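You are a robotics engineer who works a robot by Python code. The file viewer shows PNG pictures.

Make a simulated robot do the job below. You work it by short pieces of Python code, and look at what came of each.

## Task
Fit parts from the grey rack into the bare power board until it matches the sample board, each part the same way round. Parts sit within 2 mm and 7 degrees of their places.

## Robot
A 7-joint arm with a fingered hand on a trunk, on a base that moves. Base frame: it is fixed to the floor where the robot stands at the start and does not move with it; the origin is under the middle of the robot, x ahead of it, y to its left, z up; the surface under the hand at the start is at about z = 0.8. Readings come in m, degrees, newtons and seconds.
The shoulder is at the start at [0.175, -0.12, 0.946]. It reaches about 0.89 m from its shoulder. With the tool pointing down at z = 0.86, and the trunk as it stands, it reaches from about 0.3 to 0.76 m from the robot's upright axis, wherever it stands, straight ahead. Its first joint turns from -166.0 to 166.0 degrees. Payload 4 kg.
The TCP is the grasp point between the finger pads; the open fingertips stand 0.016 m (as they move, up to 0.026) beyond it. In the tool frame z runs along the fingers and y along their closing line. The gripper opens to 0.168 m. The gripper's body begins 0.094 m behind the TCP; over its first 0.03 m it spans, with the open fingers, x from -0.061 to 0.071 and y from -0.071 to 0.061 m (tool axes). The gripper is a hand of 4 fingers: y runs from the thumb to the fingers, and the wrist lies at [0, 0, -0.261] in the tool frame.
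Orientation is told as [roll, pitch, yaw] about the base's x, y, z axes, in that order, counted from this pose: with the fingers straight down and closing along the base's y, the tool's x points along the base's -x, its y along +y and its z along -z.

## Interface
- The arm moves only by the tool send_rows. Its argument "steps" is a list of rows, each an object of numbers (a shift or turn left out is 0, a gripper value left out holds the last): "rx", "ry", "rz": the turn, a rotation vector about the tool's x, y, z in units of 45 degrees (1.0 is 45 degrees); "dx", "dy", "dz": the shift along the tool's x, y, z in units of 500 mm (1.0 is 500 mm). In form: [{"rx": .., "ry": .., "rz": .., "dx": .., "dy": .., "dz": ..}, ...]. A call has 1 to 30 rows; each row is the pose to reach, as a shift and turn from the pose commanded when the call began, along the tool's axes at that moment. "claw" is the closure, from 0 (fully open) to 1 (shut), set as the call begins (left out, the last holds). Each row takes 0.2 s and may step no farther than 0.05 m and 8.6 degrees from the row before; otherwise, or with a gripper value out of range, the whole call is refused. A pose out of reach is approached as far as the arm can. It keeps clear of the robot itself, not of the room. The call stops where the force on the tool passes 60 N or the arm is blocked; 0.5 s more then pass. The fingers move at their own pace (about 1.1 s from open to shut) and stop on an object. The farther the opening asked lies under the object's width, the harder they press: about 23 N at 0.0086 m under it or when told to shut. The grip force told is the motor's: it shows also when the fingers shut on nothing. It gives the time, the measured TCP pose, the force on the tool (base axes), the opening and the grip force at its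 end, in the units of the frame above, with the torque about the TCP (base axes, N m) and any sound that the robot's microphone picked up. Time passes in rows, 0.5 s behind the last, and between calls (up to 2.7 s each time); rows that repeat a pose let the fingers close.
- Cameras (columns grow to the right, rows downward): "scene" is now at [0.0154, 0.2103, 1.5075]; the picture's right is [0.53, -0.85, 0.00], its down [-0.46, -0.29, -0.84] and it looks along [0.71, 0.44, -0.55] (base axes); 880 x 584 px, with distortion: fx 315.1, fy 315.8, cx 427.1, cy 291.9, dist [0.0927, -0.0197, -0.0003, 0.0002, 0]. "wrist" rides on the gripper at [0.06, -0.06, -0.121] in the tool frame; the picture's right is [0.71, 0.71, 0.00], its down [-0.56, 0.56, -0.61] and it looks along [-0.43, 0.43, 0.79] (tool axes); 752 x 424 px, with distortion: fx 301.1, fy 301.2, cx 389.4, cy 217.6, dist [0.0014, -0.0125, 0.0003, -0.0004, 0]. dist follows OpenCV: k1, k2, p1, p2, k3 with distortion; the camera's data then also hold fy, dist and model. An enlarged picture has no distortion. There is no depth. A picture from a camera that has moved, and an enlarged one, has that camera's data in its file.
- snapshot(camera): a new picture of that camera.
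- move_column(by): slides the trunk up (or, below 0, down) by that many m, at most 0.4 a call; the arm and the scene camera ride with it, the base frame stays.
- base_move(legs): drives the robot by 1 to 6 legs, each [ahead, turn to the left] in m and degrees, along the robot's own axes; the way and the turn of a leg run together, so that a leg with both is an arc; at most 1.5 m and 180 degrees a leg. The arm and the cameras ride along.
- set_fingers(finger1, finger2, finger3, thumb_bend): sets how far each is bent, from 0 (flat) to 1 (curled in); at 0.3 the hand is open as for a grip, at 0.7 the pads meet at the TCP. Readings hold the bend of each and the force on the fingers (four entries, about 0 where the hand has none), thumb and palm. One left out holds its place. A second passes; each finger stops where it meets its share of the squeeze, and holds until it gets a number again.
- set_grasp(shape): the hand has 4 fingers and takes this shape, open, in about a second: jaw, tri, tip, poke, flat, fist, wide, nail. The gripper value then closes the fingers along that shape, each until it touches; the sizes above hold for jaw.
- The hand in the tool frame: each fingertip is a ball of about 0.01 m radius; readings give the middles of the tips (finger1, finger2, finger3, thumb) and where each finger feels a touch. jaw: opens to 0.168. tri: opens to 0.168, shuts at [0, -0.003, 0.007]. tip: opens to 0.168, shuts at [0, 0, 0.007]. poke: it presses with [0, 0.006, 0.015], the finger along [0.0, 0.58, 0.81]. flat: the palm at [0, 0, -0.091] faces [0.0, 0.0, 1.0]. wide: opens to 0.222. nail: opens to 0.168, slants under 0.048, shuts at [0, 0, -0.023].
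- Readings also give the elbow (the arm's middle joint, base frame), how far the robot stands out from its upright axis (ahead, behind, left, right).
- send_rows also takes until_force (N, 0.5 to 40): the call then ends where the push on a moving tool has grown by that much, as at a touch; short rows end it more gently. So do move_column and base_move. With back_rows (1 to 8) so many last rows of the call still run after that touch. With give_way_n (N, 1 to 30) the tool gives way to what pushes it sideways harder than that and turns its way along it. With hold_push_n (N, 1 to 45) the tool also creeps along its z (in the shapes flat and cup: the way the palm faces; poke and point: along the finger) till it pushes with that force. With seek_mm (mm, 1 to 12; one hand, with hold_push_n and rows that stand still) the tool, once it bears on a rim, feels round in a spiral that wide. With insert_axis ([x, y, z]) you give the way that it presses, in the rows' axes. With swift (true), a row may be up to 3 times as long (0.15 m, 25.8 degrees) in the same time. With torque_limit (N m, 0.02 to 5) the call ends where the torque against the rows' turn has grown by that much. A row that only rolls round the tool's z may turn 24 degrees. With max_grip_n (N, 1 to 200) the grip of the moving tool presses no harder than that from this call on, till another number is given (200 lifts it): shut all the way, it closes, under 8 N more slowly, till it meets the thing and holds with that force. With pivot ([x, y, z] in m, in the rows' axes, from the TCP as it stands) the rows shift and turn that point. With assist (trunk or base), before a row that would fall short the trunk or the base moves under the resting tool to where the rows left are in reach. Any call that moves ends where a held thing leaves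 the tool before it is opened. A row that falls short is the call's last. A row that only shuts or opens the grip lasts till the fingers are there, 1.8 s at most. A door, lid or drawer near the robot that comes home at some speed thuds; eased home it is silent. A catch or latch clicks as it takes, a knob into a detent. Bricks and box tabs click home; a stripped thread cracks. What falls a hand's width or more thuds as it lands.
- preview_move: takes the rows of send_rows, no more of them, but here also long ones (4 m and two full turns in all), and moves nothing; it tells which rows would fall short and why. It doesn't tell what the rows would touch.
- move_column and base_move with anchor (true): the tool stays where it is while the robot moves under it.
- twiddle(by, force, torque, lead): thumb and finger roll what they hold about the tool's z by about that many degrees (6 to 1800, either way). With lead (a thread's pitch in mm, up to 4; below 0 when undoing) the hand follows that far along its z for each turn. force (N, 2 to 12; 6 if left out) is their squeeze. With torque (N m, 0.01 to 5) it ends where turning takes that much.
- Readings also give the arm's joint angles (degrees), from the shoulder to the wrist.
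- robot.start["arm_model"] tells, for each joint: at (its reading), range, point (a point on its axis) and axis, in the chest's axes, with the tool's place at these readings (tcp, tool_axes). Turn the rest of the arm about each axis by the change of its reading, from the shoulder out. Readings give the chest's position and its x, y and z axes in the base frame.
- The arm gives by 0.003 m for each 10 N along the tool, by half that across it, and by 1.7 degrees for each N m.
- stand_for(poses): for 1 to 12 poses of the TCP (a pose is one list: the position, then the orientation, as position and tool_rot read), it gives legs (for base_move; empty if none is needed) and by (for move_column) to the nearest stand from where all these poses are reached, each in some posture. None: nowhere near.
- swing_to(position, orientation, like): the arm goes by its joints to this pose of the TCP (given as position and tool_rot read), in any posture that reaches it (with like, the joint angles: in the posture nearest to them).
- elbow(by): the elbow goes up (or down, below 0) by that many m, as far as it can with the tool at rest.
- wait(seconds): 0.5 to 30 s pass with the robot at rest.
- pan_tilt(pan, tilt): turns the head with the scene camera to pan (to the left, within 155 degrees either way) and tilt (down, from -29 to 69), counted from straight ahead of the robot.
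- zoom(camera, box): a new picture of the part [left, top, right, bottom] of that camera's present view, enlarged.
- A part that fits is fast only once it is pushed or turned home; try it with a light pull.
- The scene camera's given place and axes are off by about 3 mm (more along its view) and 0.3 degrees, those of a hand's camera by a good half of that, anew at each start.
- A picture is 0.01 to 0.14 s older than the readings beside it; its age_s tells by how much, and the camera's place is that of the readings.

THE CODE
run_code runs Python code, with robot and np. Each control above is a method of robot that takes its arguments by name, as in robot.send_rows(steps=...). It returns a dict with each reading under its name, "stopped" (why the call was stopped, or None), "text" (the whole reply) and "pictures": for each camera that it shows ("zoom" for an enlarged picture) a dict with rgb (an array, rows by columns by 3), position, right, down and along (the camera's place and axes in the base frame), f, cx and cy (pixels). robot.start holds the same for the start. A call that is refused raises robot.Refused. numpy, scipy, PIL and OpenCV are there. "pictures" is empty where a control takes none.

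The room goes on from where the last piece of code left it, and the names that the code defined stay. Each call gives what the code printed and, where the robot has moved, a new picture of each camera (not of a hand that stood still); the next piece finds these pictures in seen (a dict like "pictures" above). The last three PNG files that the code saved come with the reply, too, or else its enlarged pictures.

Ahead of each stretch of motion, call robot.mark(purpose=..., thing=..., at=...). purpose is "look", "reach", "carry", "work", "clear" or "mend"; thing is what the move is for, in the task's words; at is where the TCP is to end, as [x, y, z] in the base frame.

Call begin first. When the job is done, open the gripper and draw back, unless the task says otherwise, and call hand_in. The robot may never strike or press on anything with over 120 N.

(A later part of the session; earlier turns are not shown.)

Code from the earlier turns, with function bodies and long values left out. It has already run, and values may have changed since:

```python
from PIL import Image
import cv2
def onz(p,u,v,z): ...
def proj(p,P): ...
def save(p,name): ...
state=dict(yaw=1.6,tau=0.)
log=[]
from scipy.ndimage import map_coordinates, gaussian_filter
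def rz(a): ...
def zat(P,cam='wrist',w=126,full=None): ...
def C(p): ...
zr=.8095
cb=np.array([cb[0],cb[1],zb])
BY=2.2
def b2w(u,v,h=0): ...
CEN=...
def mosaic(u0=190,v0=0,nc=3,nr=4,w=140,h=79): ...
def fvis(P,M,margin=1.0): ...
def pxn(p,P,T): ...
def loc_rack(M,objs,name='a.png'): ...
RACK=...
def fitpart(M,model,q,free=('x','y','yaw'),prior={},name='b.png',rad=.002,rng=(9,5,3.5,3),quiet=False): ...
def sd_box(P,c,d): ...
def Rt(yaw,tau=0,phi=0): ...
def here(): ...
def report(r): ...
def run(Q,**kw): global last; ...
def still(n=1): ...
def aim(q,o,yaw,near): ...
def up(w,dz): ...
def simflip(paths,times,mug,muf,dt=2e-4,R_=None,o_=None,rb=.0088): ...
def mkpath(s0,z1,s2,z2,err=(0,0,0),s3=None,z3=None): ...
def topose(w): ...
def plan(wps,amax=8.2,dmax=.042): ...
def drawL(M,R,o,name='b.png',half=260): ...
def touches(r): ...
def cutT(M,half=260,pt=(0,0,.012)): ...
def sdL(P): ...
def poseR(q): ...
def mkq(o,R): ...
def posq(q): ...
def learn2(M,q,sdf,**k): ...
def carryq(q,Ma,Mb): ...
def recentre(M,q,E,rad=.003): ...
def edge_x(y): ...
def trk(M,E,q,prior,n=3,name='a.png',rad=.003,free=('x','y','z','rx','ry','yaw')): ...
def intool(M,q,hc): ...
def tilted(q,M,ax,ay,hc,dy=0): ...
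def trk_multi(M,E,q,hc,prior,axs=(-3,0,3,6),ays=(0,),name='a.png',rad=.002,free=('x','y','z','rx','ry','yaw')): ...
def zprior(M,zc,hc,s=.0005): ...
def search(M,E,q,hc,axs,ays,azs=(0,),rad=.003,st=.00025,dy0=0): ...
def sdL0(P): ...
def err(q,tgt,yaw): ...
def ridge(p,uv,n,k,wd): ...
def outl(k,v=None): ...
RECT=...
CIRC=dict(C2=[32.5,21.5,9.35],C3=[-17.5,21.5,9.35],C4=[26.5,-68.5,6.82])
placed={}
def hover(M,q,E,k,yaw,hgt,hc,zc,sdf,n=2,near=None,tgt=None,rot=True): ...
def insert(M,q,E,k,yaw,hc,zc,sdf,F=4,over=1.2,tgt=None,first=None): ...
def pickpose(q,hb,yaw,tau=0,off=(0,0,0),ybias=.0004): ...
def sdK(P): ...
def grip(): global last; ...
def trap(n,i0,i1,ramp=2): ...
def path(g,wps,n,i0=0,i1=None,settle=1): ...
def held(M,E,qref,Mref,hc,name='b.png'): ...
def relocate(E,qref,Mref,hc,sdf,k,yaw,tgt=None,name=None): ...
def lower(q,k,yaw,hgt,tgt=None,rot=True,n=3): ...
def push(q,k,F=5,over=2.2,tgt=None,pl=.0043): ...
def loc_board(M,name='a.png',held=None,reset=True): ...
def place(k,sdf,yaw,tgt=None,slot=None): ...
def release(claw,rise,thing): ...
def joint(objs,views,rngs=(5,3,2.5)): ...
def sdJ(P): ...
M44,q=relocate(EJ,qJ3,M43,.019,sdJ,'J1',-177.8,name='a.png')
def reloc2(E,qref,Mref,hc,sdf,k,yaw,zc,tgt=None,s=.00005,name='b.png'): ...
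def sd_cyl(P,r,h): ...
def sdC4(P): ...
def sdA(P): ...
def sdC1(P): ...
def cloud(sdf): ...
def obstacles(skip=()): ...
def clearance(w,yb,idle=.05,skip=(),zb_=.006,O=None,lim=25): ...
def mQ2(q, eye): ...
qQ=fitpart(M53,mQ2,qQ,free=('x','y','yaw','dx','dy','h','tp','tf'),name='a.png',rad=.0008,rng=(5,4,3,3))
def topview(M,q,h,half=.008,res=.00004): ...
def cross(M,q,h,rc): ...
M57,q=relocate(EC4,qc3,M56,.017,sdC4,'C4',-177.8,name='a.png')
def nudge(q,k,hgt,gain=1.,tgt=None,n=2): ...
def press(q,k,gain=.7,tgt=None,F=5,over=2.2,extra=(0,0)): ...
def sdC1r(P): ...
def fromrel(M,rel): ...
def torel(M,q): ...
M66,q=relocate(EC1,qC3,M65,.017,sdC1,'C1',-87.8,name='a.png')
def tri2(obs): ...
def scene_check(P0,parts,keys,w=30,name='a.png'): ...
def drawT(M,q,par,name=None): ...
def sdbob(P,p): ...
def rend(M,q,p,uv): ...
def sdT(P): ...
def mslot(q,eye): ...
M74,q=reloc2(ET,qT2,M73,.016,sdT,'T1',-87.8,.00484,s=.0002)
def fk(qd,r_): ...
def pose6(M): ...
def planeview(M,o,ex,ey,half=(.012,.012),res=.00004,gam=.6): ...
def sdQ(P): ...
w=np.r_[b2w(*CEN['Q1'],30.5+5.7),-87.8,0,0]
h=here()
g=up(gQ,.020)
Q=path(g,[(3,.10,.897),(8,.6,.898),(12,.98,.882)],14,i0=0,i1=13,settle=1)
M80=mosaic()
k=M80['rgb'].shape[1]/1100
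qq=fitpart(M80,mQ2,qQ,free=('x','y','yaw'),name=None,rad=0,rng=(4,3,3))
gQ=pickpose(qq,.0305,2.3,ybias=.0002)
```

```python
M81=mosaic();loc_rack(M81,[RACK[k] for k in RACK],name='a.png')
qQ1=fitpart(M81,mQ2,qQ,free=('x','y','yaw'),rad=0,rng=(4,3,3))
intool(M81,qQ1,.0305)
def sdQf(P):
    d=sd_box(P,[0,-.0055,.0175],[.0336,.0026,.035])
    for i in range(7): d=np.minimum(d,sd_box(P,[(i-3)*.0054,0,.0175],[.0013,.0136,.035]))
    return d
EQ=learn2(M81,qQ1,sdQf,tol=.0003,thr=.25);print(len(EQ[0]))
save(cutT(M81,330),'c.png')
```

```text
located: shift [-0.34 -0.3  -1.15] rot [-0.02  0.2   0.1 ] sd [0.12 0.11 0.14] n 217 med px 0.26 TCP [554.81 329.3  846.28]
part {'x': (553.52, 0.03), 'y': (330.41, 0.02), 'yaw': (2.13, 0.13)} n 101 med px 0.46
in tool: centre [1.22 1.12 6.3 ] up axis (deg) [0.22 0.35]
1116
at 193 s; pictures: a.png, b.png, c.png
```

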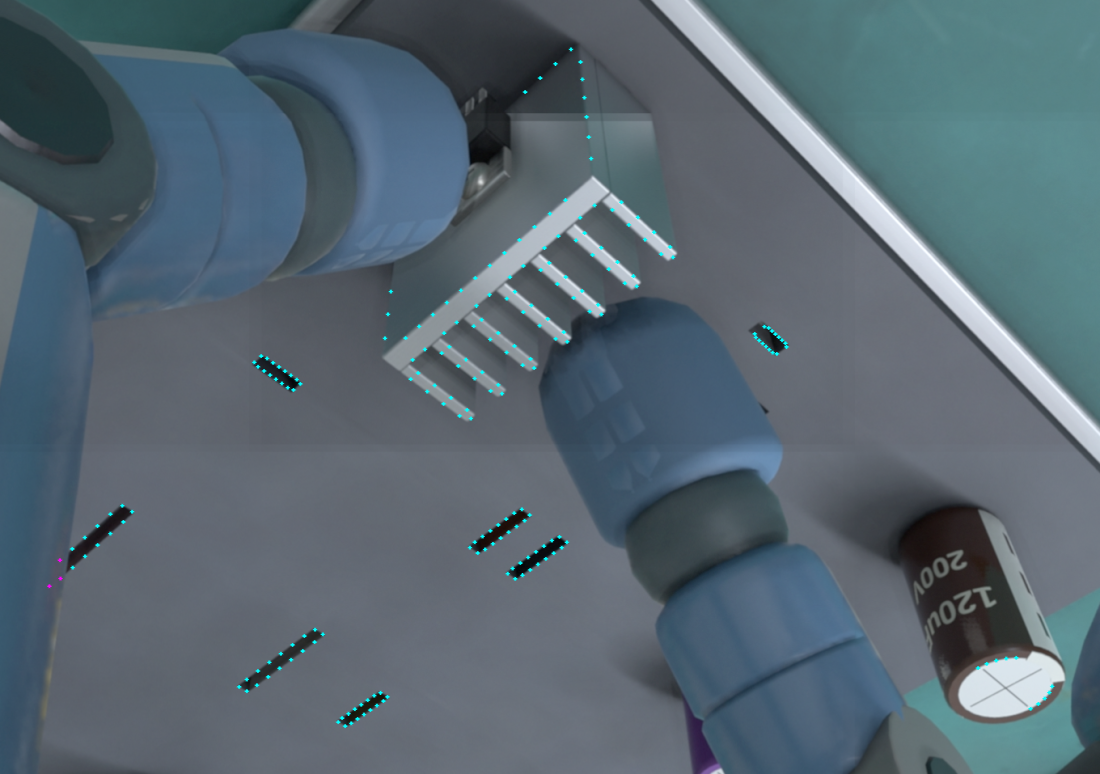

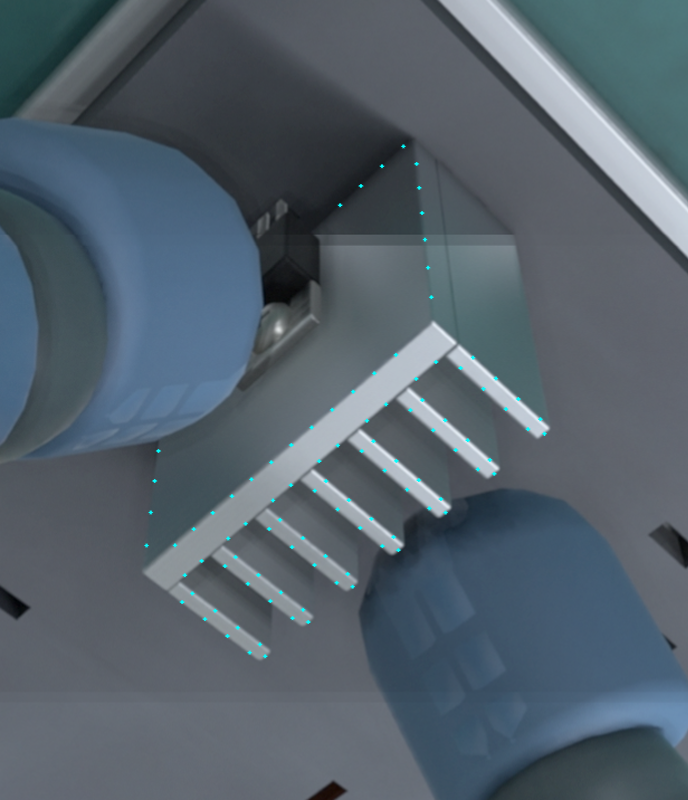

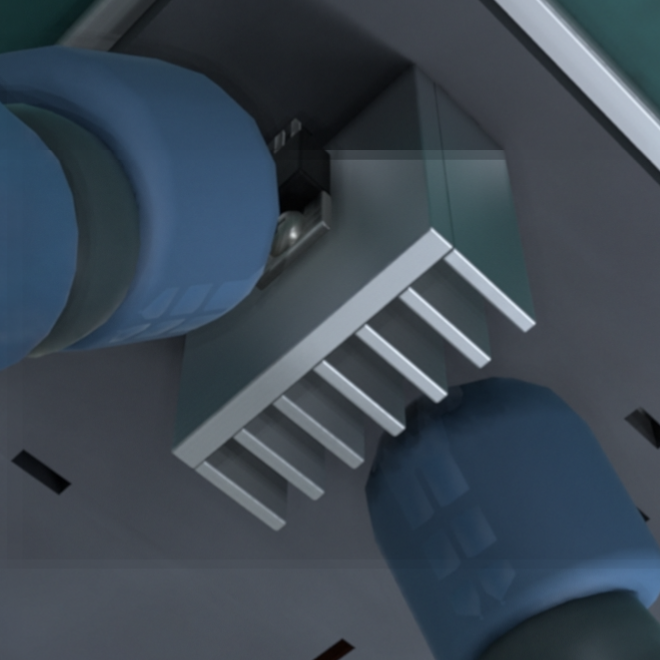

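```python
def noseam(M,q,E):
    uv=proj(C(M),E[0]@poseR(q).T+posq(q));k=1600/M['full']['f'];ok=np.ones(len(uv),bool)
    t=proj(C(M),(E[0]+E[1]*1e-4)@poseR(q).T+posq(q))-uv;t/=np.linalg.norm(t,axis=1)[:,None]
    for i in range(1,4): ok&=~((np.abs(uv[:,1]-(i*77+1)*k)<14)&(np.abs(t[:,0])>.9))
    for j in range(1,3): ok&=~((np.abs(uv[:,0]-(j*138+1)*k)<14)&(np.abs(t[:,1])>.9))
    return tuple(a[ok] for a in E)
EQ=noseam(M81,qQ1,EQ);print(len(EQ[0]))
g=here();g[:2]+=[-.0010,.0008]
r=run(np.array([g]),claw=1.0,max_grip_n=15)
if r['gripper_force']<11: r=run(still(1))
last=robot.set_fingers(finger1=0.0,finger3=0.0);log.append(last);report(last)
```

```text
1051
aim [553.8 330.1 846.3] [2.3 0.  0. ]
t 193.3 stop: None pos [0.5545, 0.3295, 0.8457] [0.2, 0.1, 2.0] F [-0.7, -0.4, 1.4] T [0.03, 0.0, -0.01] gap 0.0078 grip 8.0
  bend [0.04, 0.67, 0.05, 0.68] tips [-0.0003, 0.0158, 0.0075] [-0.0003, -0.0146, 0.007] ff [0.1, 1.7, 0.0, 0.0, 2.2, 0.1] ['touch: [-, [-0.0001, 0.0069, 0.0071], -, [-0.0009, -0.0073, 0.0085]]']
aim [553.8 330.1 846.3] [2.3 0.  0. ]
t 194.0 stop: None pos [0.5546, 0.3295, 0.8454] [0.2, 0.1, 2.0] F [0.2, 0.0, 0.1] T [-0.01, -0.02, 0.02] gap 0.0114 grip 15.2
  bend [0.14, 0.68, 0.15, 0.67] tips [-0.0006, 0.0145, 0.0062] [-0.0005, -0.0127, 0.0059] ff [0.0, 13.9, 0.0, 0.1, 14.0, 0.0] ['mean force: [0.27, 0.02, 0.39]', 'touch: [-, [0.0001, 0.0076, 0.0058], -, [-0.0007, -0.0073, 0.0062]]']
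t 194.9 stop: None pos [0.5546, 0.3295, 0.8455] [0.2, 0.1, 2.0] F [-0.3, -0.3, -1.0] T [-0.02, -0.03, -0.01] gap 0.1083 grip 12.8
  bend [0.07, 0.68, 0.1, 0.67] tips [-0.0006, 0.0145, 0.0062] [-0.0005, -0.0127, 0.0059] ff [0.0, 12.9, 0.1, 0.1, 13.1, 0.0] ['mean force: [0.05, 0.13, -0.35]', 'touch: [-, [0.0, 0.0067, 0.0064], -, [-0.0004, -0.0064, 0.0054]]']
at 195 s; pictures: scene, wrist
```

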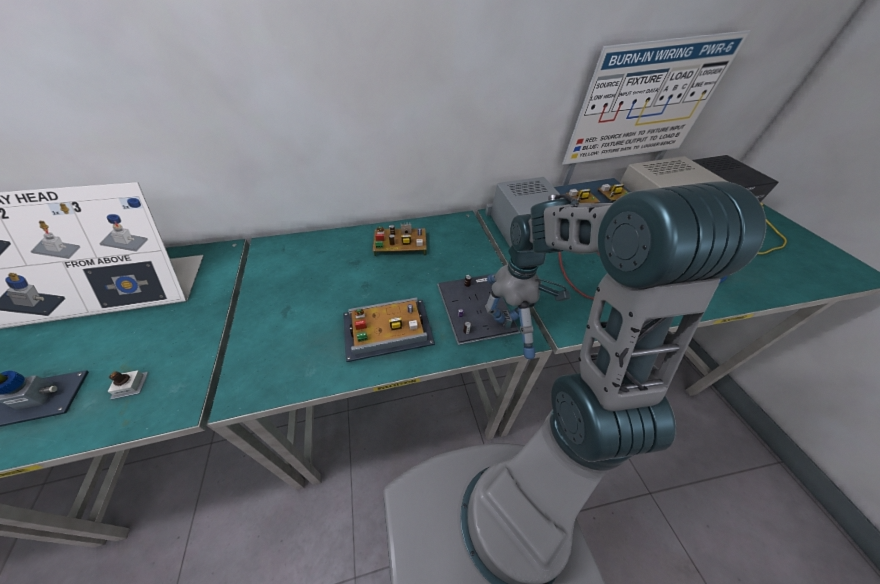

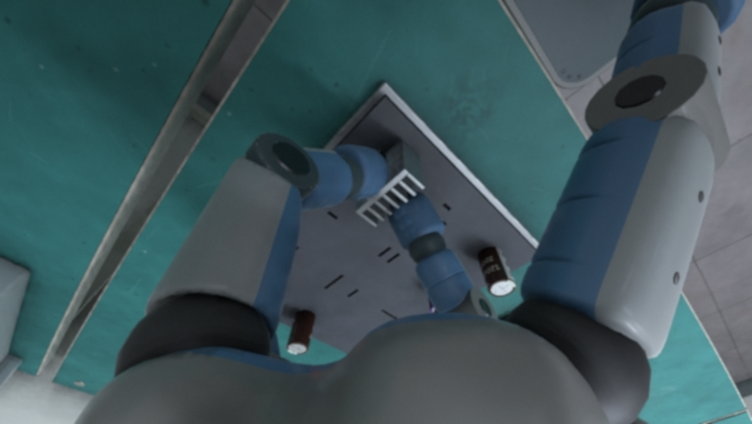

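```python
M82=mosaic();loc_rack(M82,[RACK[k] for k in RACK if k!='Q1'],name=None)
q=trk(M82,EQ,qQ1,lambda q:(q['z']-qQ1['z']-.0008)/.0007,rad=.001)
intool(M82,q,.0305);qQ2=q
qm=fitpart(M82,mQ2,q,free=('x','y','z','rx','ry','yaw'),rad=0,rng=(4,3,3));intool(M82,qm,.0305)
```

```text
located: shift [-1.13  0.56 -1.16] rot [-0.01  0.02  0.17] sd [0.23 0.18 0.16] n 100 med px 0.24 TCP [553.66 329.86 846.17]
track {'x': (553.34, 0.07), 'y': (329.97, 0.06), 'z': (810.67, 0.09), 'rx': (0.35, 0.07), 'ry': (-0.29, 0.07), 'yaw': (1.92, 0.08)} n [867] med px 0.15
in tool: centre [ 0.47 -0.08  5.  ] up axis (deg) [ 0.38 -0.12]
part {'x': (553.48, 0.33), 'y': (330.18, 0.21), 'z': (810.43, 0.34), 'rx': (0.45, 0.2), 'ry': (-0.34, 0.35), 'yaw': (2.01, 0.21)} n 93 med px 0.38
in tool: centre [0.35 0.07 5.24] up axis (deg) [ 0.44 -0.23]
at 195 s; pictures: a.png, b.png
```

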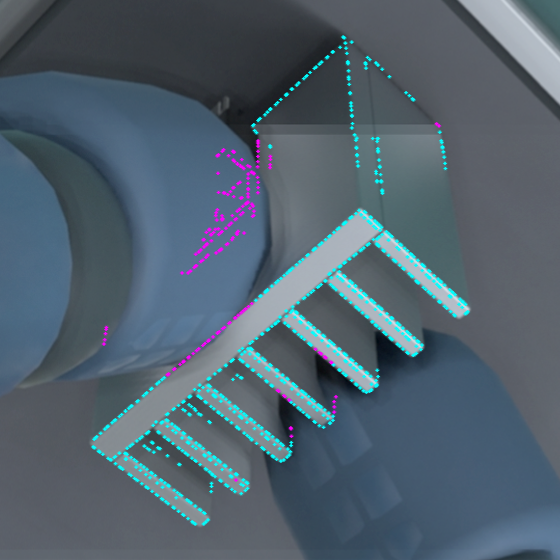

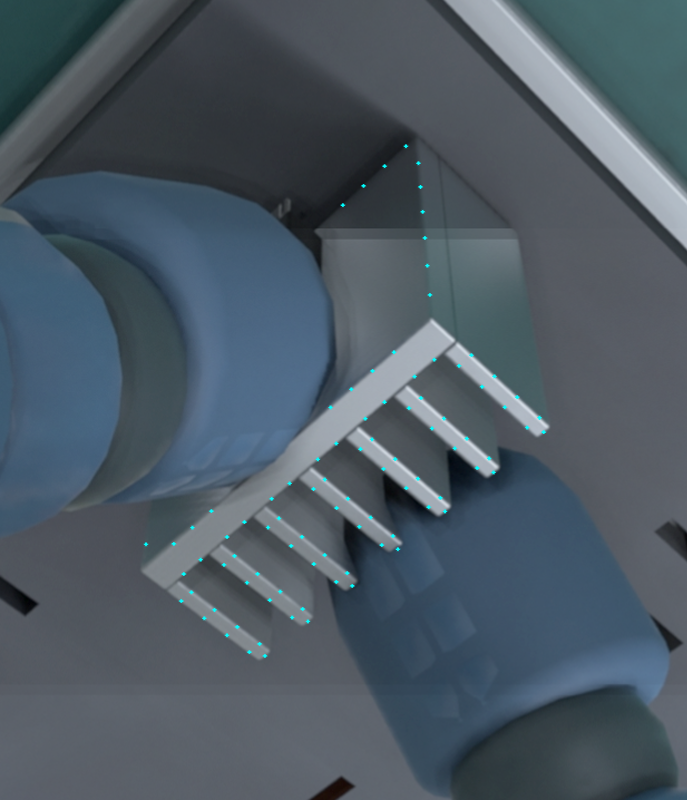

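```python
from scipy.spatial import cKDTree
def partclear(Q,q,sdf,skip):
    R0_=Rt(*state['a']);L=((np.vstack([cloud(sdf),cloud(sdf)[cloud(sdf)[:,2]<.0005]*[.8,.8,1]-[0,0,.0043]])@poseR(q).T+posq(q))-state['p'])@R0_;O=obstacles(skip);T=cKDTree(np.vstack([v for k,v in O.items() if k!='board']))
    return [round(float(T.query(L[::5]@Rt(*w[3:]).T+w[:3])[0].min()*1e3)) for w in Q]
inrackQ=False
robot.mark(purpose='carry',thing='transistor Q1 on its heat sink',at=[float(v) for v in b2w(*CEN['Q1'],35.5)])
g=aim(qQ2,b2w(*CEN['Q1'],9),-87.8,-87.8);print(g*[1e3,1e3,1e3,1,1,1]);g[:2]-=[.0022,0.]
Q=path(g,[(2,0,.855),(5,.04,.900),(10,.55,.912),(15,.985,.904)],19,i0=3,i1=16,settle=2)
print([min(clearance(w,13,.15).items(),key=lambda t:t[1],default=99) for w in Q]);pcl=partclear(Q,qQ2,sdQ,());print(pcl)
if min(pcl)>8: r=run(Q)
```

```text
[636.4122 612.1021 875.3987 -87.4187   0.3006   0.3342]
rows 21 step mm 37.3 deg 8.2
[99, 99, 99, 99, 99, 99, 99, 99, 99, 99, 99, 99, 99, 99, 99, 99, ('T1* pinch', 24.7), ('T1* pinch', 19.0), ('T1* pinch', 16.6), ('T1* pinch', 16.6), ('T1* pinch', 16.6)]
[87, 87, 86, 83, 78, 64, 43, 31, 41, 51, 43, 21, 17, 18, 24, 21, 20, 21, 21, 21, 21]
aim [634.2 612.1 875.4] [-87.4   0.3   0.3]
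t 199.5 stop: None pos [0.6363, 0.6128, 0.8754] [-0.6, 0.4, -87.7] F [-0.4, -0.1, 0.2] T [0.0, -0.01, -0.02] gap 0.1093 grip 13.4
  bend [0.06, 0.68, 0.09, 0.68] tips [-0.0006, 0.0145, 0.0062] [-0.0005, -0.0127, 0.0059] ff [0.1, 12.9, 0.0, 0.0, 13.1, 0.1] ['mean force: [0.25, 0.2, -0.42]', 'touch: [-, [0.0005, 0.0069, 0.0064], -, [-0.0004, -0.0066, 0.0065]]']
at 199 s; pictures: scene, wrist
```

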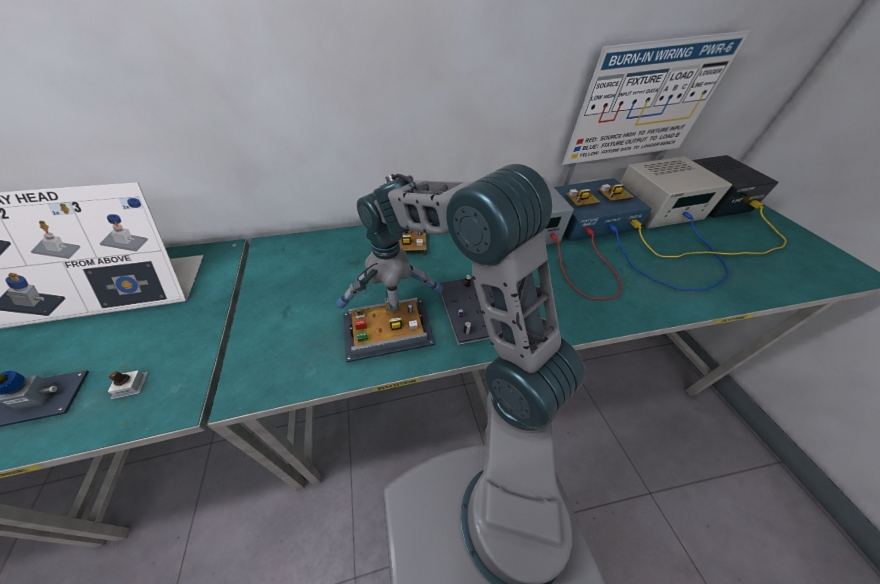

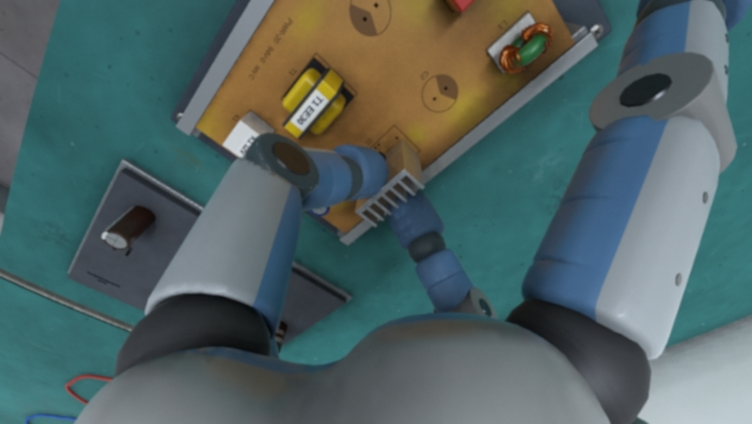

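```python
M83,q=reloc2(EQ,qQ2,M82,.0305,sdQ,'Q1',-87.8,.0050,s=.0002)
save(zat(b2w(*CEN['Q1'],8),cam='scene',w=50),'c.png')
loc_board(M83,held=(sdQ,q),name='a.png')
```

```text
board: rot [ 0.01  0.12 -0.11] sd at part [0.05 0.04 0.16] holes 3 / 3 lines 37 / 37 med px 0.24 TCP [637.54 612.67 875.01] [-87.63   0.3    0.55]
track {'x': (637.26, 0.06), 'y': (612.92, 0.08), 'z': (839.48, 0.11), 'rx': (-0.12, 0.09), 'ry': (-0.46, 0.08), 'yaw': (0.11, 0.08)} n [814] med px 0.24
in tool: centre [ 0.35 -0.23  5.03] up axis (deg) [ 0.52 -0.58]
pin centre minus target mm [0.96 0.31 4.28] yaw err 0.31 lean [-0.04  0.22]
  body over board 8.58
board: rot [ 0.01  0.11 -0.11] sd at part [0.05 0.04 0.16] holes 4 / 4 lines 36 / 36 med px 0.25 TCP [637.54 612.67 875.01] [-87.63   0.29   0.55]
at 199 s; pictures: b.png, c.png, a.png
```

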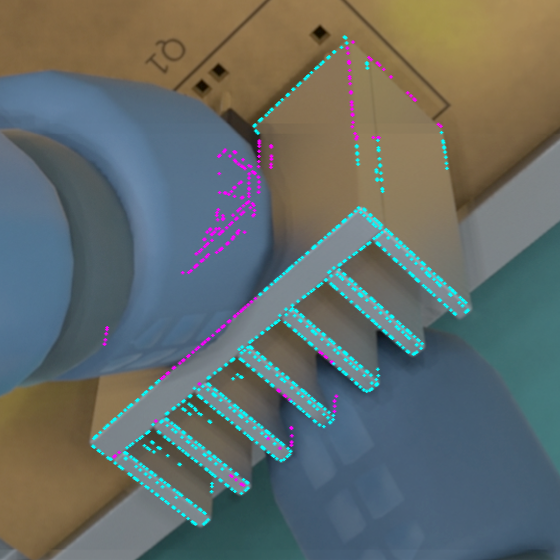

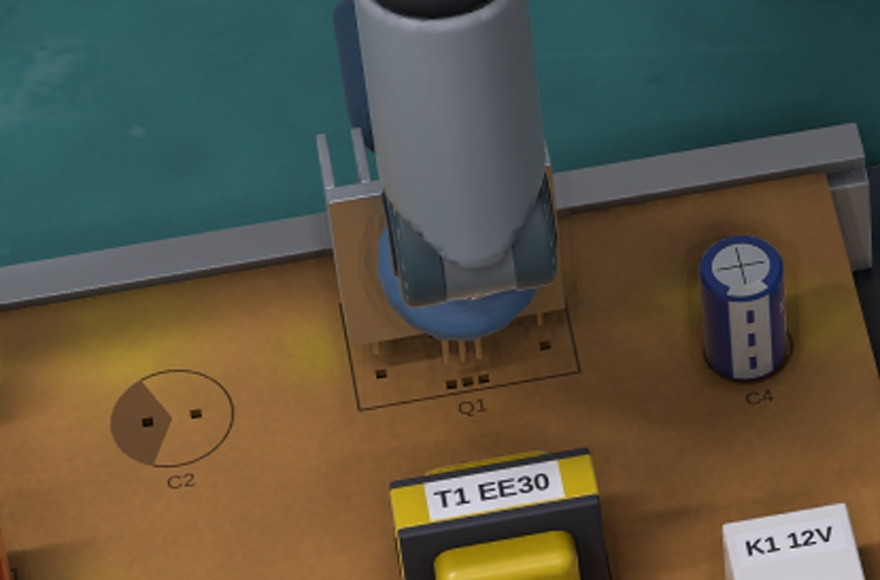

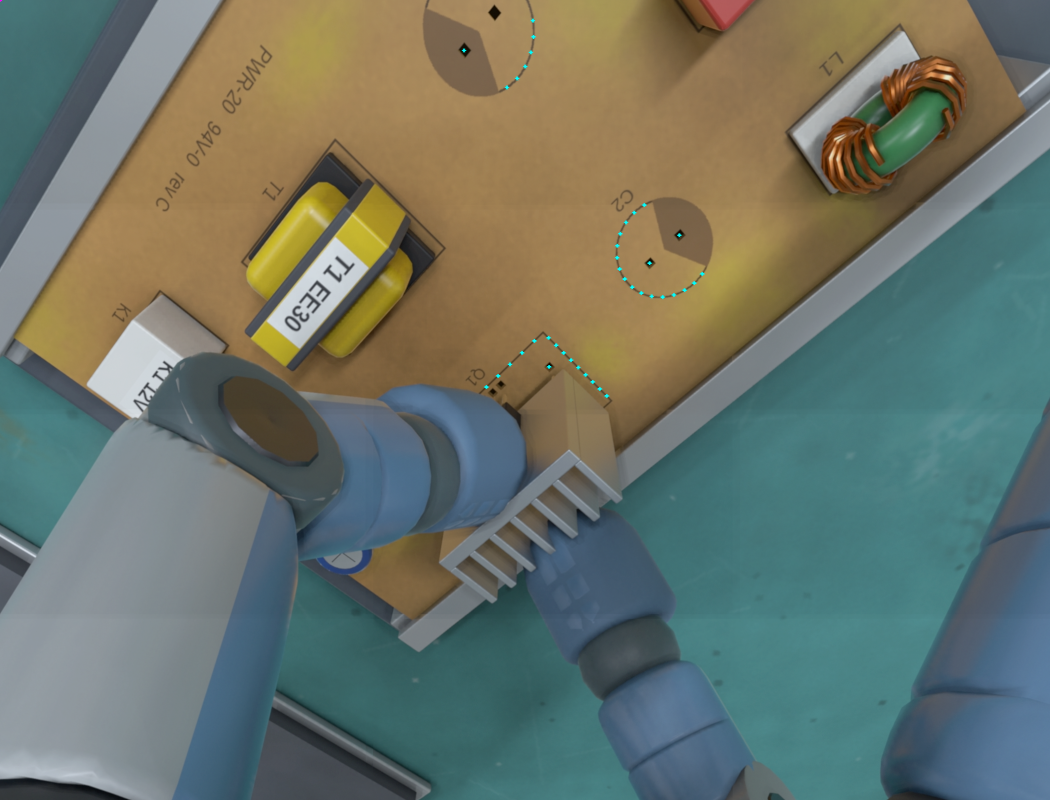

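```python
g=aim(q,b2w(*CEN['Q1'],5.0),-87.8,state['a'][0]);g[0]-=.0005;g[4:]=state['a'][1:];g[:3]=state['p']+b2w(*CEN['Q1'],5.0)-posq(q)-[.0005,0,0]
r=run(np.vstack([plan([(g,3)]),[g,g]]))
```

```text
rows 3 max step mm 1.9 deg 0.1
aim [636.1 612.3 871.4] [-87.7   0.3   0.3]
t 200.5 stop: None pos [0.6343, 0.6115, 0.871] [-0.6, 0.4, -87.8] F [1.1, 0.1, -0.6] T [0.01, 0.0, 0.02] gap 0.1093 grip 13.0
  bend [0.06, 0.68, 0.09, 0.68] tips [-0.0006, 0.0145, 0.0062] [-0.0005, -0.0127, 0.0059] ff [0.0, 13.0, 0.0, 0.0, 13.1, 0.0] ['mean force: [0.5, 0.13, -0.42]', 'touch: [-, [0.0002, 0.0071, 0.0062], -, [0.0, -0.0063, 0.0059]]']
at 201 s; pictures: scene, wrist
```

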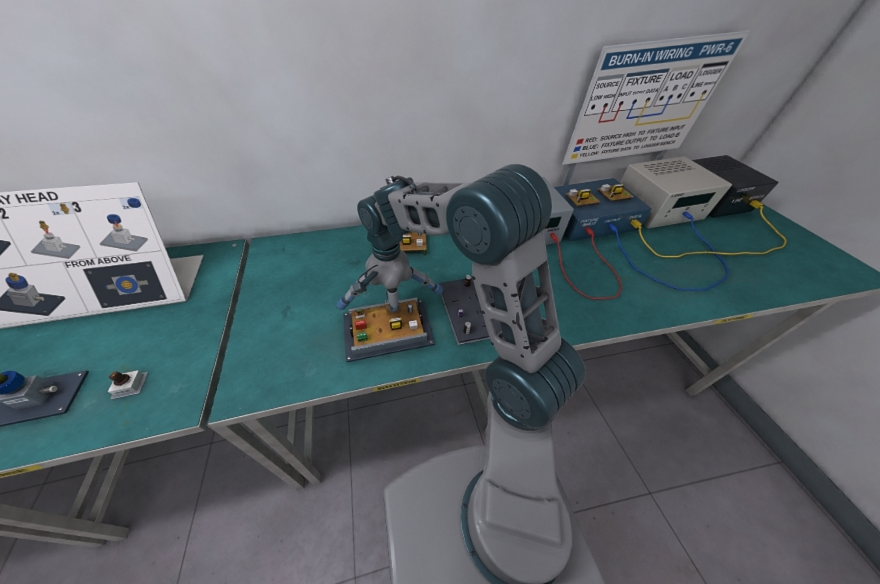

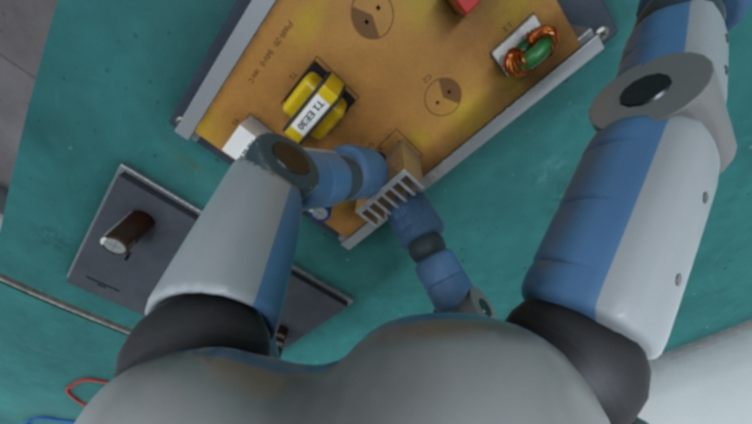

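```python
M84,q=reloc2(EQ,qQ2,M82,.0305,sdQ,'Q1',-87.8,.0050,s=.0001)
pinsQ=np.array([[13,-5.5,0],[-13,-5.5,0],[0,-10,0],[2.54,-10,0],[-2.54,-10,0]])/1e3
def pinpts(q): return np.vstack([(pinsQ+[0,0,z])@poseR(q).T+posq(q) for z in (-.0042,)])
z,pcs=scene_check(b2w(30,-24.5,2),[pinpts(q)],['Q1','C2'],w=24)
```

```text
board: rot [-0.03  0.08 -0.08] sd at part [0.05 0.04 0.15] holes 4 / 4 lines 27 / 27 med px 0.47 TCP [636.17 612.29 870.98] [-87.72   0.27   0.48]
track {'x': (635.94, 0.05), 'y': (612.54, 0.07), 'z': (835.47, 0.08), 'rx': (-0.11, 0.08), 'ry': (-0.48, 0.08), 'yaw': (0.12, 0.08)} n [812] med px 0.23
in tool: centre [ 0.37 -0.24  5.02] up axis (deg) [ 0.52 -0.6 ]
pin centre minus target mm [-0.36 -0.07  0.27] yaw err 0.23 lean [-0.12  0.24]
  body over board 4.57
scene shift px (np.float64(2.0), np.float64(4.0))
at 201 s; pictures: b.png, a.png
```

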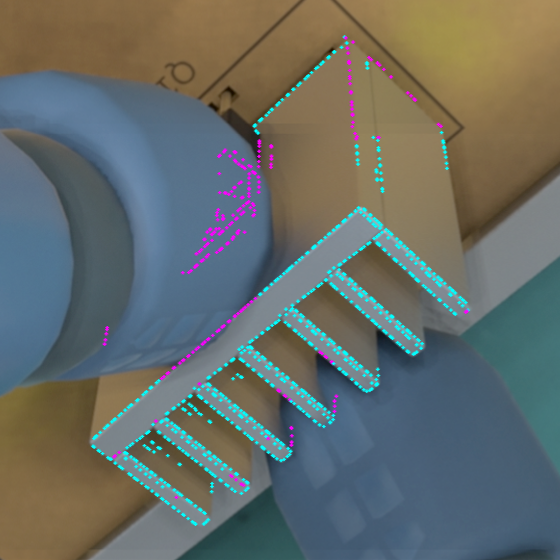

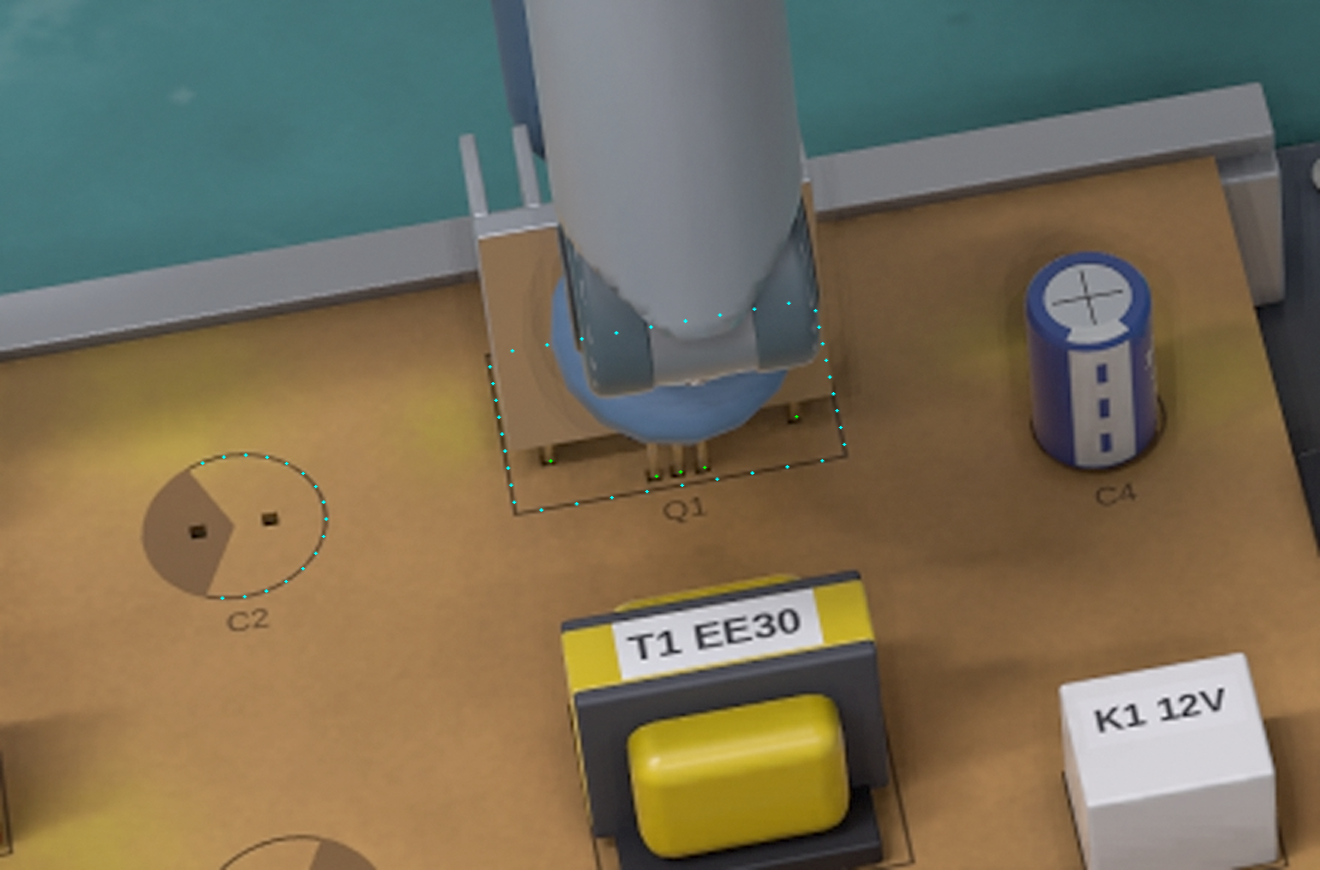

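```python
r=press(q,'Q1',gain=.4,F=5,over=2.4)
```

```text
aim [636.3 612.3 864. ] [-87.7   0.3   0.3]
t 202.2 stop: None pos [0.6341, 0.6119, 0.8661] [-0.6, 0.4, -87.8] F [0.2, 0.1, 1.6] T [-0.02, -0.03, 0.01] gap 0.1093 grip 13.9
  bend [0.06, 0.68, 0.09, 0.68] tips [-0.0006, 0.0145, 0.0062] [-0.0005, -0.0127, 0.0059] ff [0.0, 13.5, 0.0, 0.0, 13.8, 0.0] ['touch: [-, [0.0002, 0.0072, 0.0057], -, [-0.0003, -0.008, 0.0059]]']
at 202 s; pictures: scene, wrist
```

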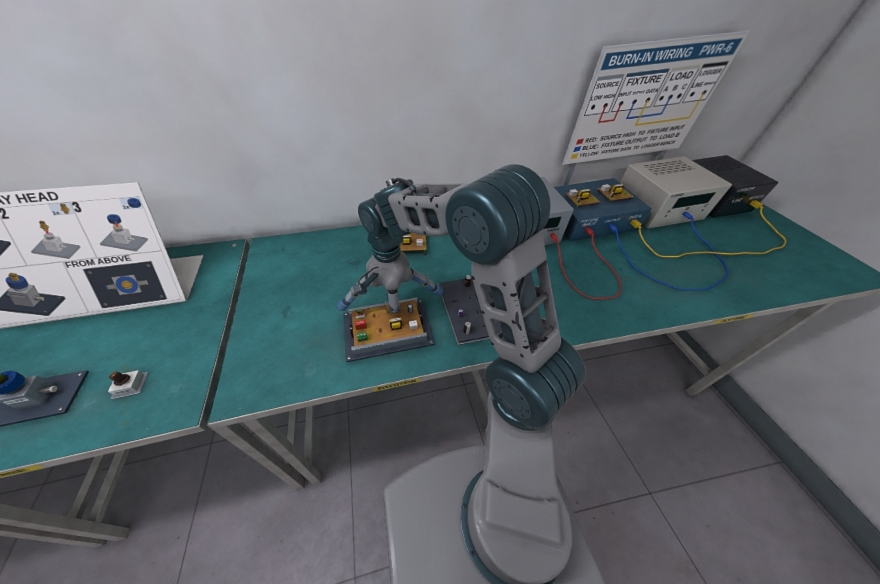

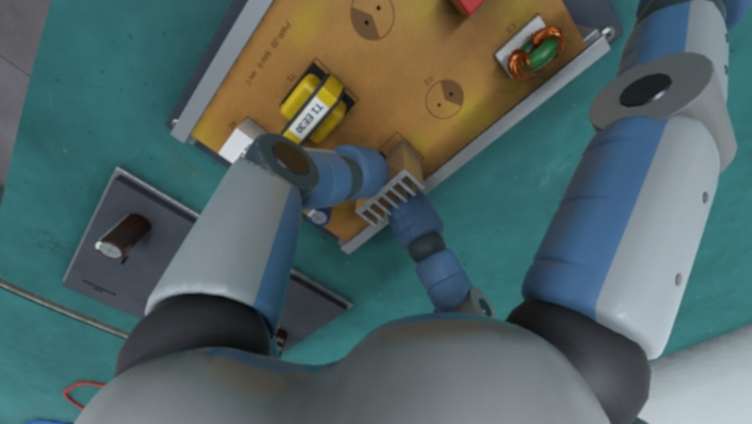

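```python
M85,q=reloc2(EQ,qQ2,M82,.0305,sdQ,'Q1',-87.8,.0049,s=.0004)
z,pcs=scene_check(b2w(30,-24.5,2),[pinpts(q)],['Q1','C2'],w=24)
```

```text
board: rot [-0.01  0.12 -0.12] sd at part [0.04 0.03 0.13] holes 4 / 4 lines 35 / 35 med px 0.26 TCP [636.11 611.97 866.38] [-87.72   0.37   0.55]
track {'x': (636.13, 0.07), 'y': (612.21, 0.08), 'z': (830.9, 0.11), 'rx': (-0.18, 0.08), 'ry': (-0.81, 0.09), 'yaw': (-0.05, 0.08)} n [811] med px 0.23
in tool: centre [ 0.33 -0.11  4.99] up axis (deg) [ 0.6  -0.92]
pin centre minus target mm [-0.14 -0.4  -4.3 ] yaw err 0.05 lean [-0.38  0.21]
  body over board -0.0
scene shift px (np.float64(1.0), np.float64(4.0))
at 202 s; pictures: b.png, a.png
```

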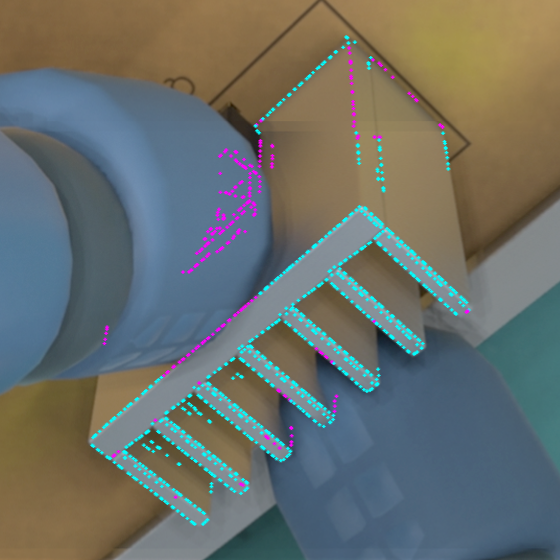

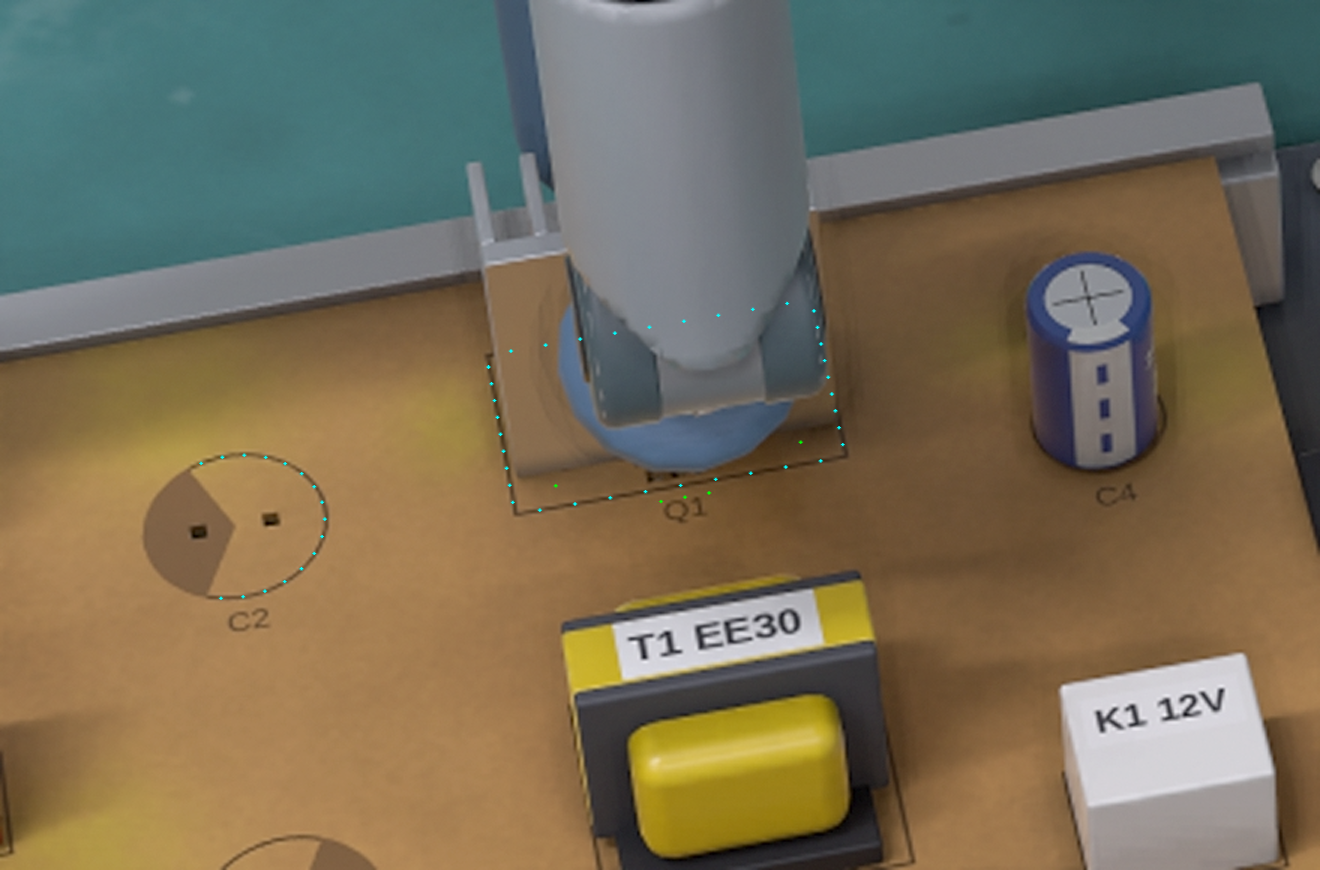

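```python
place('Q1',sdQ,-87.8)
qA=RACK['A'][1];qB=RACK['B'][1]
def summ(d): return min(d.items(),key=lambda t:t[1],default=99)
def test(slot,q,hb,others):
    O=obstacles()
    for nm,(u,v) in others.items(): O[nm]=cloud(sdA)+b2w(u,v)
    for d in range(-90,91,15):
        w=np.r_[b2w(*CEN[slot],hb+5.7),-87.8+d,0,0];g=pickpose(q,hb/1e3,2.2+d)
        print(slot,d,'place',summ(clearance(w,15.3,.15,O=O)),'open',summ(clearance(w,21,.05,zb_=.007,O=O)),'pick',summ(clearance(g,22,.15,skip=('A','B'))))
test('C3',qA,26.5,{});test('C2',qB,26.5,{'C3*':CEN['C3']})
print();test('C2',qB,26.5,{});test('C3',qA,26.5,{'C2*':CEN['C2']})
```

```text
C3 -90 place ('T1* pinch', -1.6) open ('T1* pinch', -6.7) pick 99
C3 -75 place ('T1* pinch', -1.0) open ('T1* pinch', -6.0) pick 99
C3 -60 place ('T1* pinch', 1.0) open ('J1* pinch', -3.6) pick 99
C3 -45 place ('J1* pinch', 4.0) open ('J1* pinch', 0.0) pick ('P idle', 21.4)
C3 -30 place ('J1* pinch', 7.9) open ('J1* pinch', 5.1) pick ('P idle', 4.3)
C3 -15 place ('board pinch', 12.1) open ('J1* pinch', 11.1) pick ('P idle', 12.1)
C3 0 place ('board pinch', 12.1) open ('board pinch', 11.3) pick 99
C3 15 place ('C1* pinch', 10.5) open ('C1* pinch', 8.9) pick 99
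C3 30 place ('C4* idle', 5.6) open ('C1* pinch', 3.1) pick 99
C3 45 place ('C1* pinch', 2.2) open ('C1* pinch', -1.8) pick 99
C3 60 place ('C1* pinch', 0.1) open ('C1* pinch', -5.2) pick 99
C3 75 place ('T1* pinch', 0.9) open ('C1* pinch', -3.0) pick 99
C3 90 place ('T1* pinch', -1.6) open ('T1* pinch', -6.7) pick 99
C2 -90 place ('Q1* pinch', -8.8) open ('Q1* pinch', -12.0) pick ('board idle', 1.6)
C2 -75 place ('Q1* pinch', -8.1) open ('Q1* pinch', -11.9) pick ('P pinch', 10.0)
C2 -60 place ('Q1* pinch', -6.1) open ('Q1* pinch', -9.6) pick ('P pinch', 14.2)
C2 -45 place ('Q1* pinch', -0.9) open ('Q1* pinch', -1.7) pick ('P pinch', 20.1)
C2 -30 place ('Q1* pinch', 5.8) open ('C1* pinch', 3.2) pick 99
C2 -15 place ('C3* pinch', 4.6) open ('C3* pinch', 0.6) pick 99
C2 0 place ('C3* pinch', 2.7) open ('C3* pinch', -1.8) pick 99
C2 15 place ('C3* pinch', 4.7) open ('C3* pinch', 0.7) pick 99
C2 30 place ('C3* pinch', 9.5) open ('C3* pinch', 7.0) pick 99
C2 45 place ('L1* pinch', 6.5) open ('L1* pinch', 4.0) pick ('P pinch', 20.7)
C2 60 place ('Q1* pinch', 2.3) open ('L1* pinch', -1.1) pick ('board idle', 11.1)
C2 75 place ('Q1* pinch', -4.4) open ('Q1* pinch', -4.5) pick ('K1* idle', 2.5)
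C2 90 place ('Q1* pinch', -8.8) open ('Q1* pinch', -12.0) pick ('board idle', 1.7)

C2 -90 place ('Q1* pinch', -8.8) open ('Q1* pinch', -12.0) pick ('board idle', 1.6)
C2 -75 place ('Q1* pinch', -8.1) open ('Q1* pinch', -11.9) pick ('P pinch', 10.0)
C2 -60 place ('Q1* pinch', -6.1) open ('Q1* pinch', -9.6) pick ('P pinch', 14.2)
C2 -45 place ('Q1* pinch', -0.9) open ('Q1* pinch', -1.7) pick ('P pinch', 20.1)
C2 -30 place ('Q1* pinch', 5.8) open ('C1* pinch', 3.2) pick 99
C2 -15 place ('board pinch', 9.9) open ('C1* pinch', 8.9) pick 99
C2 0 place ('board pinch', 9.9) open ('board pinch', 9.0) pick 99
C2 15 place ('board pinch', 9.9) open ('board pinch', 8.9) pick 99
C2 30 place ('board pinch', 10.4) open ('board pinch', 8.7) pick 99
C2 45 place ('L1* pinch', 6.5) open ('L1* pinch', 4.0) pick ('P pinch', 20.7)
C2 60 place ('Q1* pinch', 2.3) open ('L1* pinch', -1.1) pick ('board idle', 11.1)
C2 75 place ('Q1* pinch', -4.4) open ('Q1* pinch', -4.5) pick ('K1* idle', 2.5)
C2 90 place ('Q1* pinch', -8.8) open ('Q1* pinch', -12.0) pick ('board idle', 1.7)
C3 -90 place ('T1* pinch', -1.6) open ('T1* pinch', -6.7) pick 99
C3 -75 place ('T1* pinch', -1.0) open ('T1* pinch', -6.0) pick 99
C3 -60 place ('T1* pinch', 1.0) open ('J1* pinch', -3.6) pick 99
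C3 -45 place ('J1* pinch', 4.0) open ('J1* pinch', 0.0) pick ('P idle', 21.4)
C3 -30 place ('J1* pinch', 7.9) open ('J1* pinch', 5.1) pick ('P idle', 4.3)
C3 -15 place ('C2* pinch', 4.6) open ('C2* pinch', 0.6) pick ('P idle', 12.1)
C3 0 place ('C2* pinch', 2.7) open ('C2* pinch', -1.8) pick 99
C3 15 place ('C2* pinch', 4.7) open ('C2* pinch', 0.7) pick 99
C3 30 place ('C4* idle', 5.6) open ('C1* pinch', 3.1) pick 99
C3 45 place ('C1* pinch', 2.2) open ('C1* pinch', -1.8) pick 99
C3 60 place ('C1* pinch', 0.1) open ('C1* pinch', -5.2) pick 99
C3 75 place ('T1* pinch', 0.9) open ('C1* pinch', -3.0) pick 99
C3 90 place ('T1* pinch', -1.6) open ('T1* pinch', -6.7) pick 99
at 202 s; pictures: none, as the robot has not moved
```

```python
def orgmask(M):
    c=M['rgb'].astype(np.float32);org=((c[...,0]>1.3*c[...,2])&(c[...,0]>=.97*c[...,1])&(c[...,1]>1.08*c[...,2])).astype(np.uint8)
    return cv2.erode(cv2.morphologyEx(org,cv2.MORPH_CLOSE,cv2.getStructuringElement(cv2.MORPH_ELLIPSE,(27,27))),np.ones((13,13),np.uint8))>0
def board_ridges(M,pl,res=.1):
    us=np.arange(-52,56,res);vs=np.arange(-82,84,res);U,V=np.meshgrid(us,vs,indexing='ij');P=cb+np.stack([U,V,0*U],-1).reshape(-1,3)@rz(BY).T/1e3;uv=proj(C(M),P).astype(np.float32);a,b=uv[:,0].reshape(U.shape),uv[:,1].reshape(U.shape)
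    g=cv2.remap(np.log(M['rgb'][...,0].astype(np.float32)+8),a,b,cv2.INTER_CUBIC);om=orgmask(M).astype(np.uint8);om[:25]=0;om[-25:]=0;om[:,:25]=0;om[:,-25:]=0;ok=cv2.remap(om,a,b,cv2.INTER_NEAREST)>0
    s=1.5;Guu=gaussian_filter(g,s,order=(2,0));Gvv=gaussian_filter(g,s,order=(0,2));Guv=gaussian_filter(g,s,order=(1,1));Gu=gaussian_filter(g,s,order=(1,0));Gv=gaussian_filter(g,s,order=(0,1))
    l1=(Guu+Gvv)/2+np.hypot((Guu-Gvv)/2,Guv);l2=Guu+Gvv-l1;th=.5*np.arctan2(2*Guv,Guu-Gvv);nu,nv=np.cos(th),np.sin(th);t=-(Gu*nu+Gv*nv)/np.maximum(l1,1e-6)
    k=ok&(l1>.022)&(np.abs(l2)<.3*l1)&(np.abs(t)<.6);pts=np.c_[(U+t*nu*res)[k],(V+t*nv*res)[k],-nv[k],nu[k],l1[k]]
    W=cb+np.c_[pts[:,:2],0*pts[:,0]]@rz(BY).T/1e3;ul,n=pxn(C(M),W,np.c_[pts[:,2:4],0*pts[:,0]]@rz(BY).T);ml,wl=ridge(M,ul,n,2,4);good=wl&(np.linalg.norm(ml-ul,axis=1)<.6)
    e=C(M)['position'];d=e-W;d/=np.linalg.norm(d,axis=1)[:,None];G=W[:,None]+d[:,None]*np.arange(0,.075,.002)[None,:,None]
    for kk in pl: sdf,q=placed[kk];good&=sdf((G-posq(q))@poseR(q)).min(1)>.0015
    good&=fvis(W,M,3.)&(np.linalg.norm(W-e,axis=1)<.235)
    return pts[good]
R_=[board_ridges(M,pl) for M,pl in ((M57,['L1','K1','J1']),(M44,['L1','K1']),(M74,['L1','K1','J1','C4','C1','T1']),(M66,['L1','K1','J1','C4','C1']),(M83,['L1','K1','J1','C4','C1','T1','Q1']))]
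print([len(a) for a in R_])
OL=np.vstack([((np.vstack([np.linspace(b2w(u-a,w+s*b),b2w(u+a,w+s*b),60) for s in(-1,1)]+[np.linspace(b2w(u+s*a,w-b),b2w(u+s*a,w+b),60) for s in(-1,1)])-cb)@rz(BY))[:,:2]*1e3 for u,w,a,b in RECT.values()])
used=set();EX=[]
for pts in R_:
    inside=np.zeros(len(pts),bool)
    for u,w,a,b in RECT.values(): inside|=(np.abs(pts[:,0]-u)<a+.7)&(np.abs(pts[:,1]-w)<b+.7)
    for u,w,r_ in CIRC.values(): inside|=np.hypot(pts[:,0]-u,pts[:,1]-w)<r_+.7
    for p in sorted(pts[~inside].tolist(),key=lambda p:-p[4]):
        kk=(int(p[0]//.8),int(p[1]//.8))
        if kk not in used: used.add(kk);EX.append(p)
EX=np.array(EX);print(len(EX))
im=np.full((1100,1700,3),255,np.uint8)
for p in OL: cv2.circle(im,(int((85-p[1])*10),int((56-p[0])*10)),1,(0,0,255),-1)
for p in EX: cv2.circle(im,(int((85-p[1])*10),int((56-p[0])*10)),2,(0,0,0),-1)
save(cv2.resize(im,None,fx=.7,fy=.7,interpolation=cv2.INTER_AREA),'a.png')
```

```text
[3570, 1967, 2544, 2601, 2136]
262
at 202 s; pictures: a.png
```

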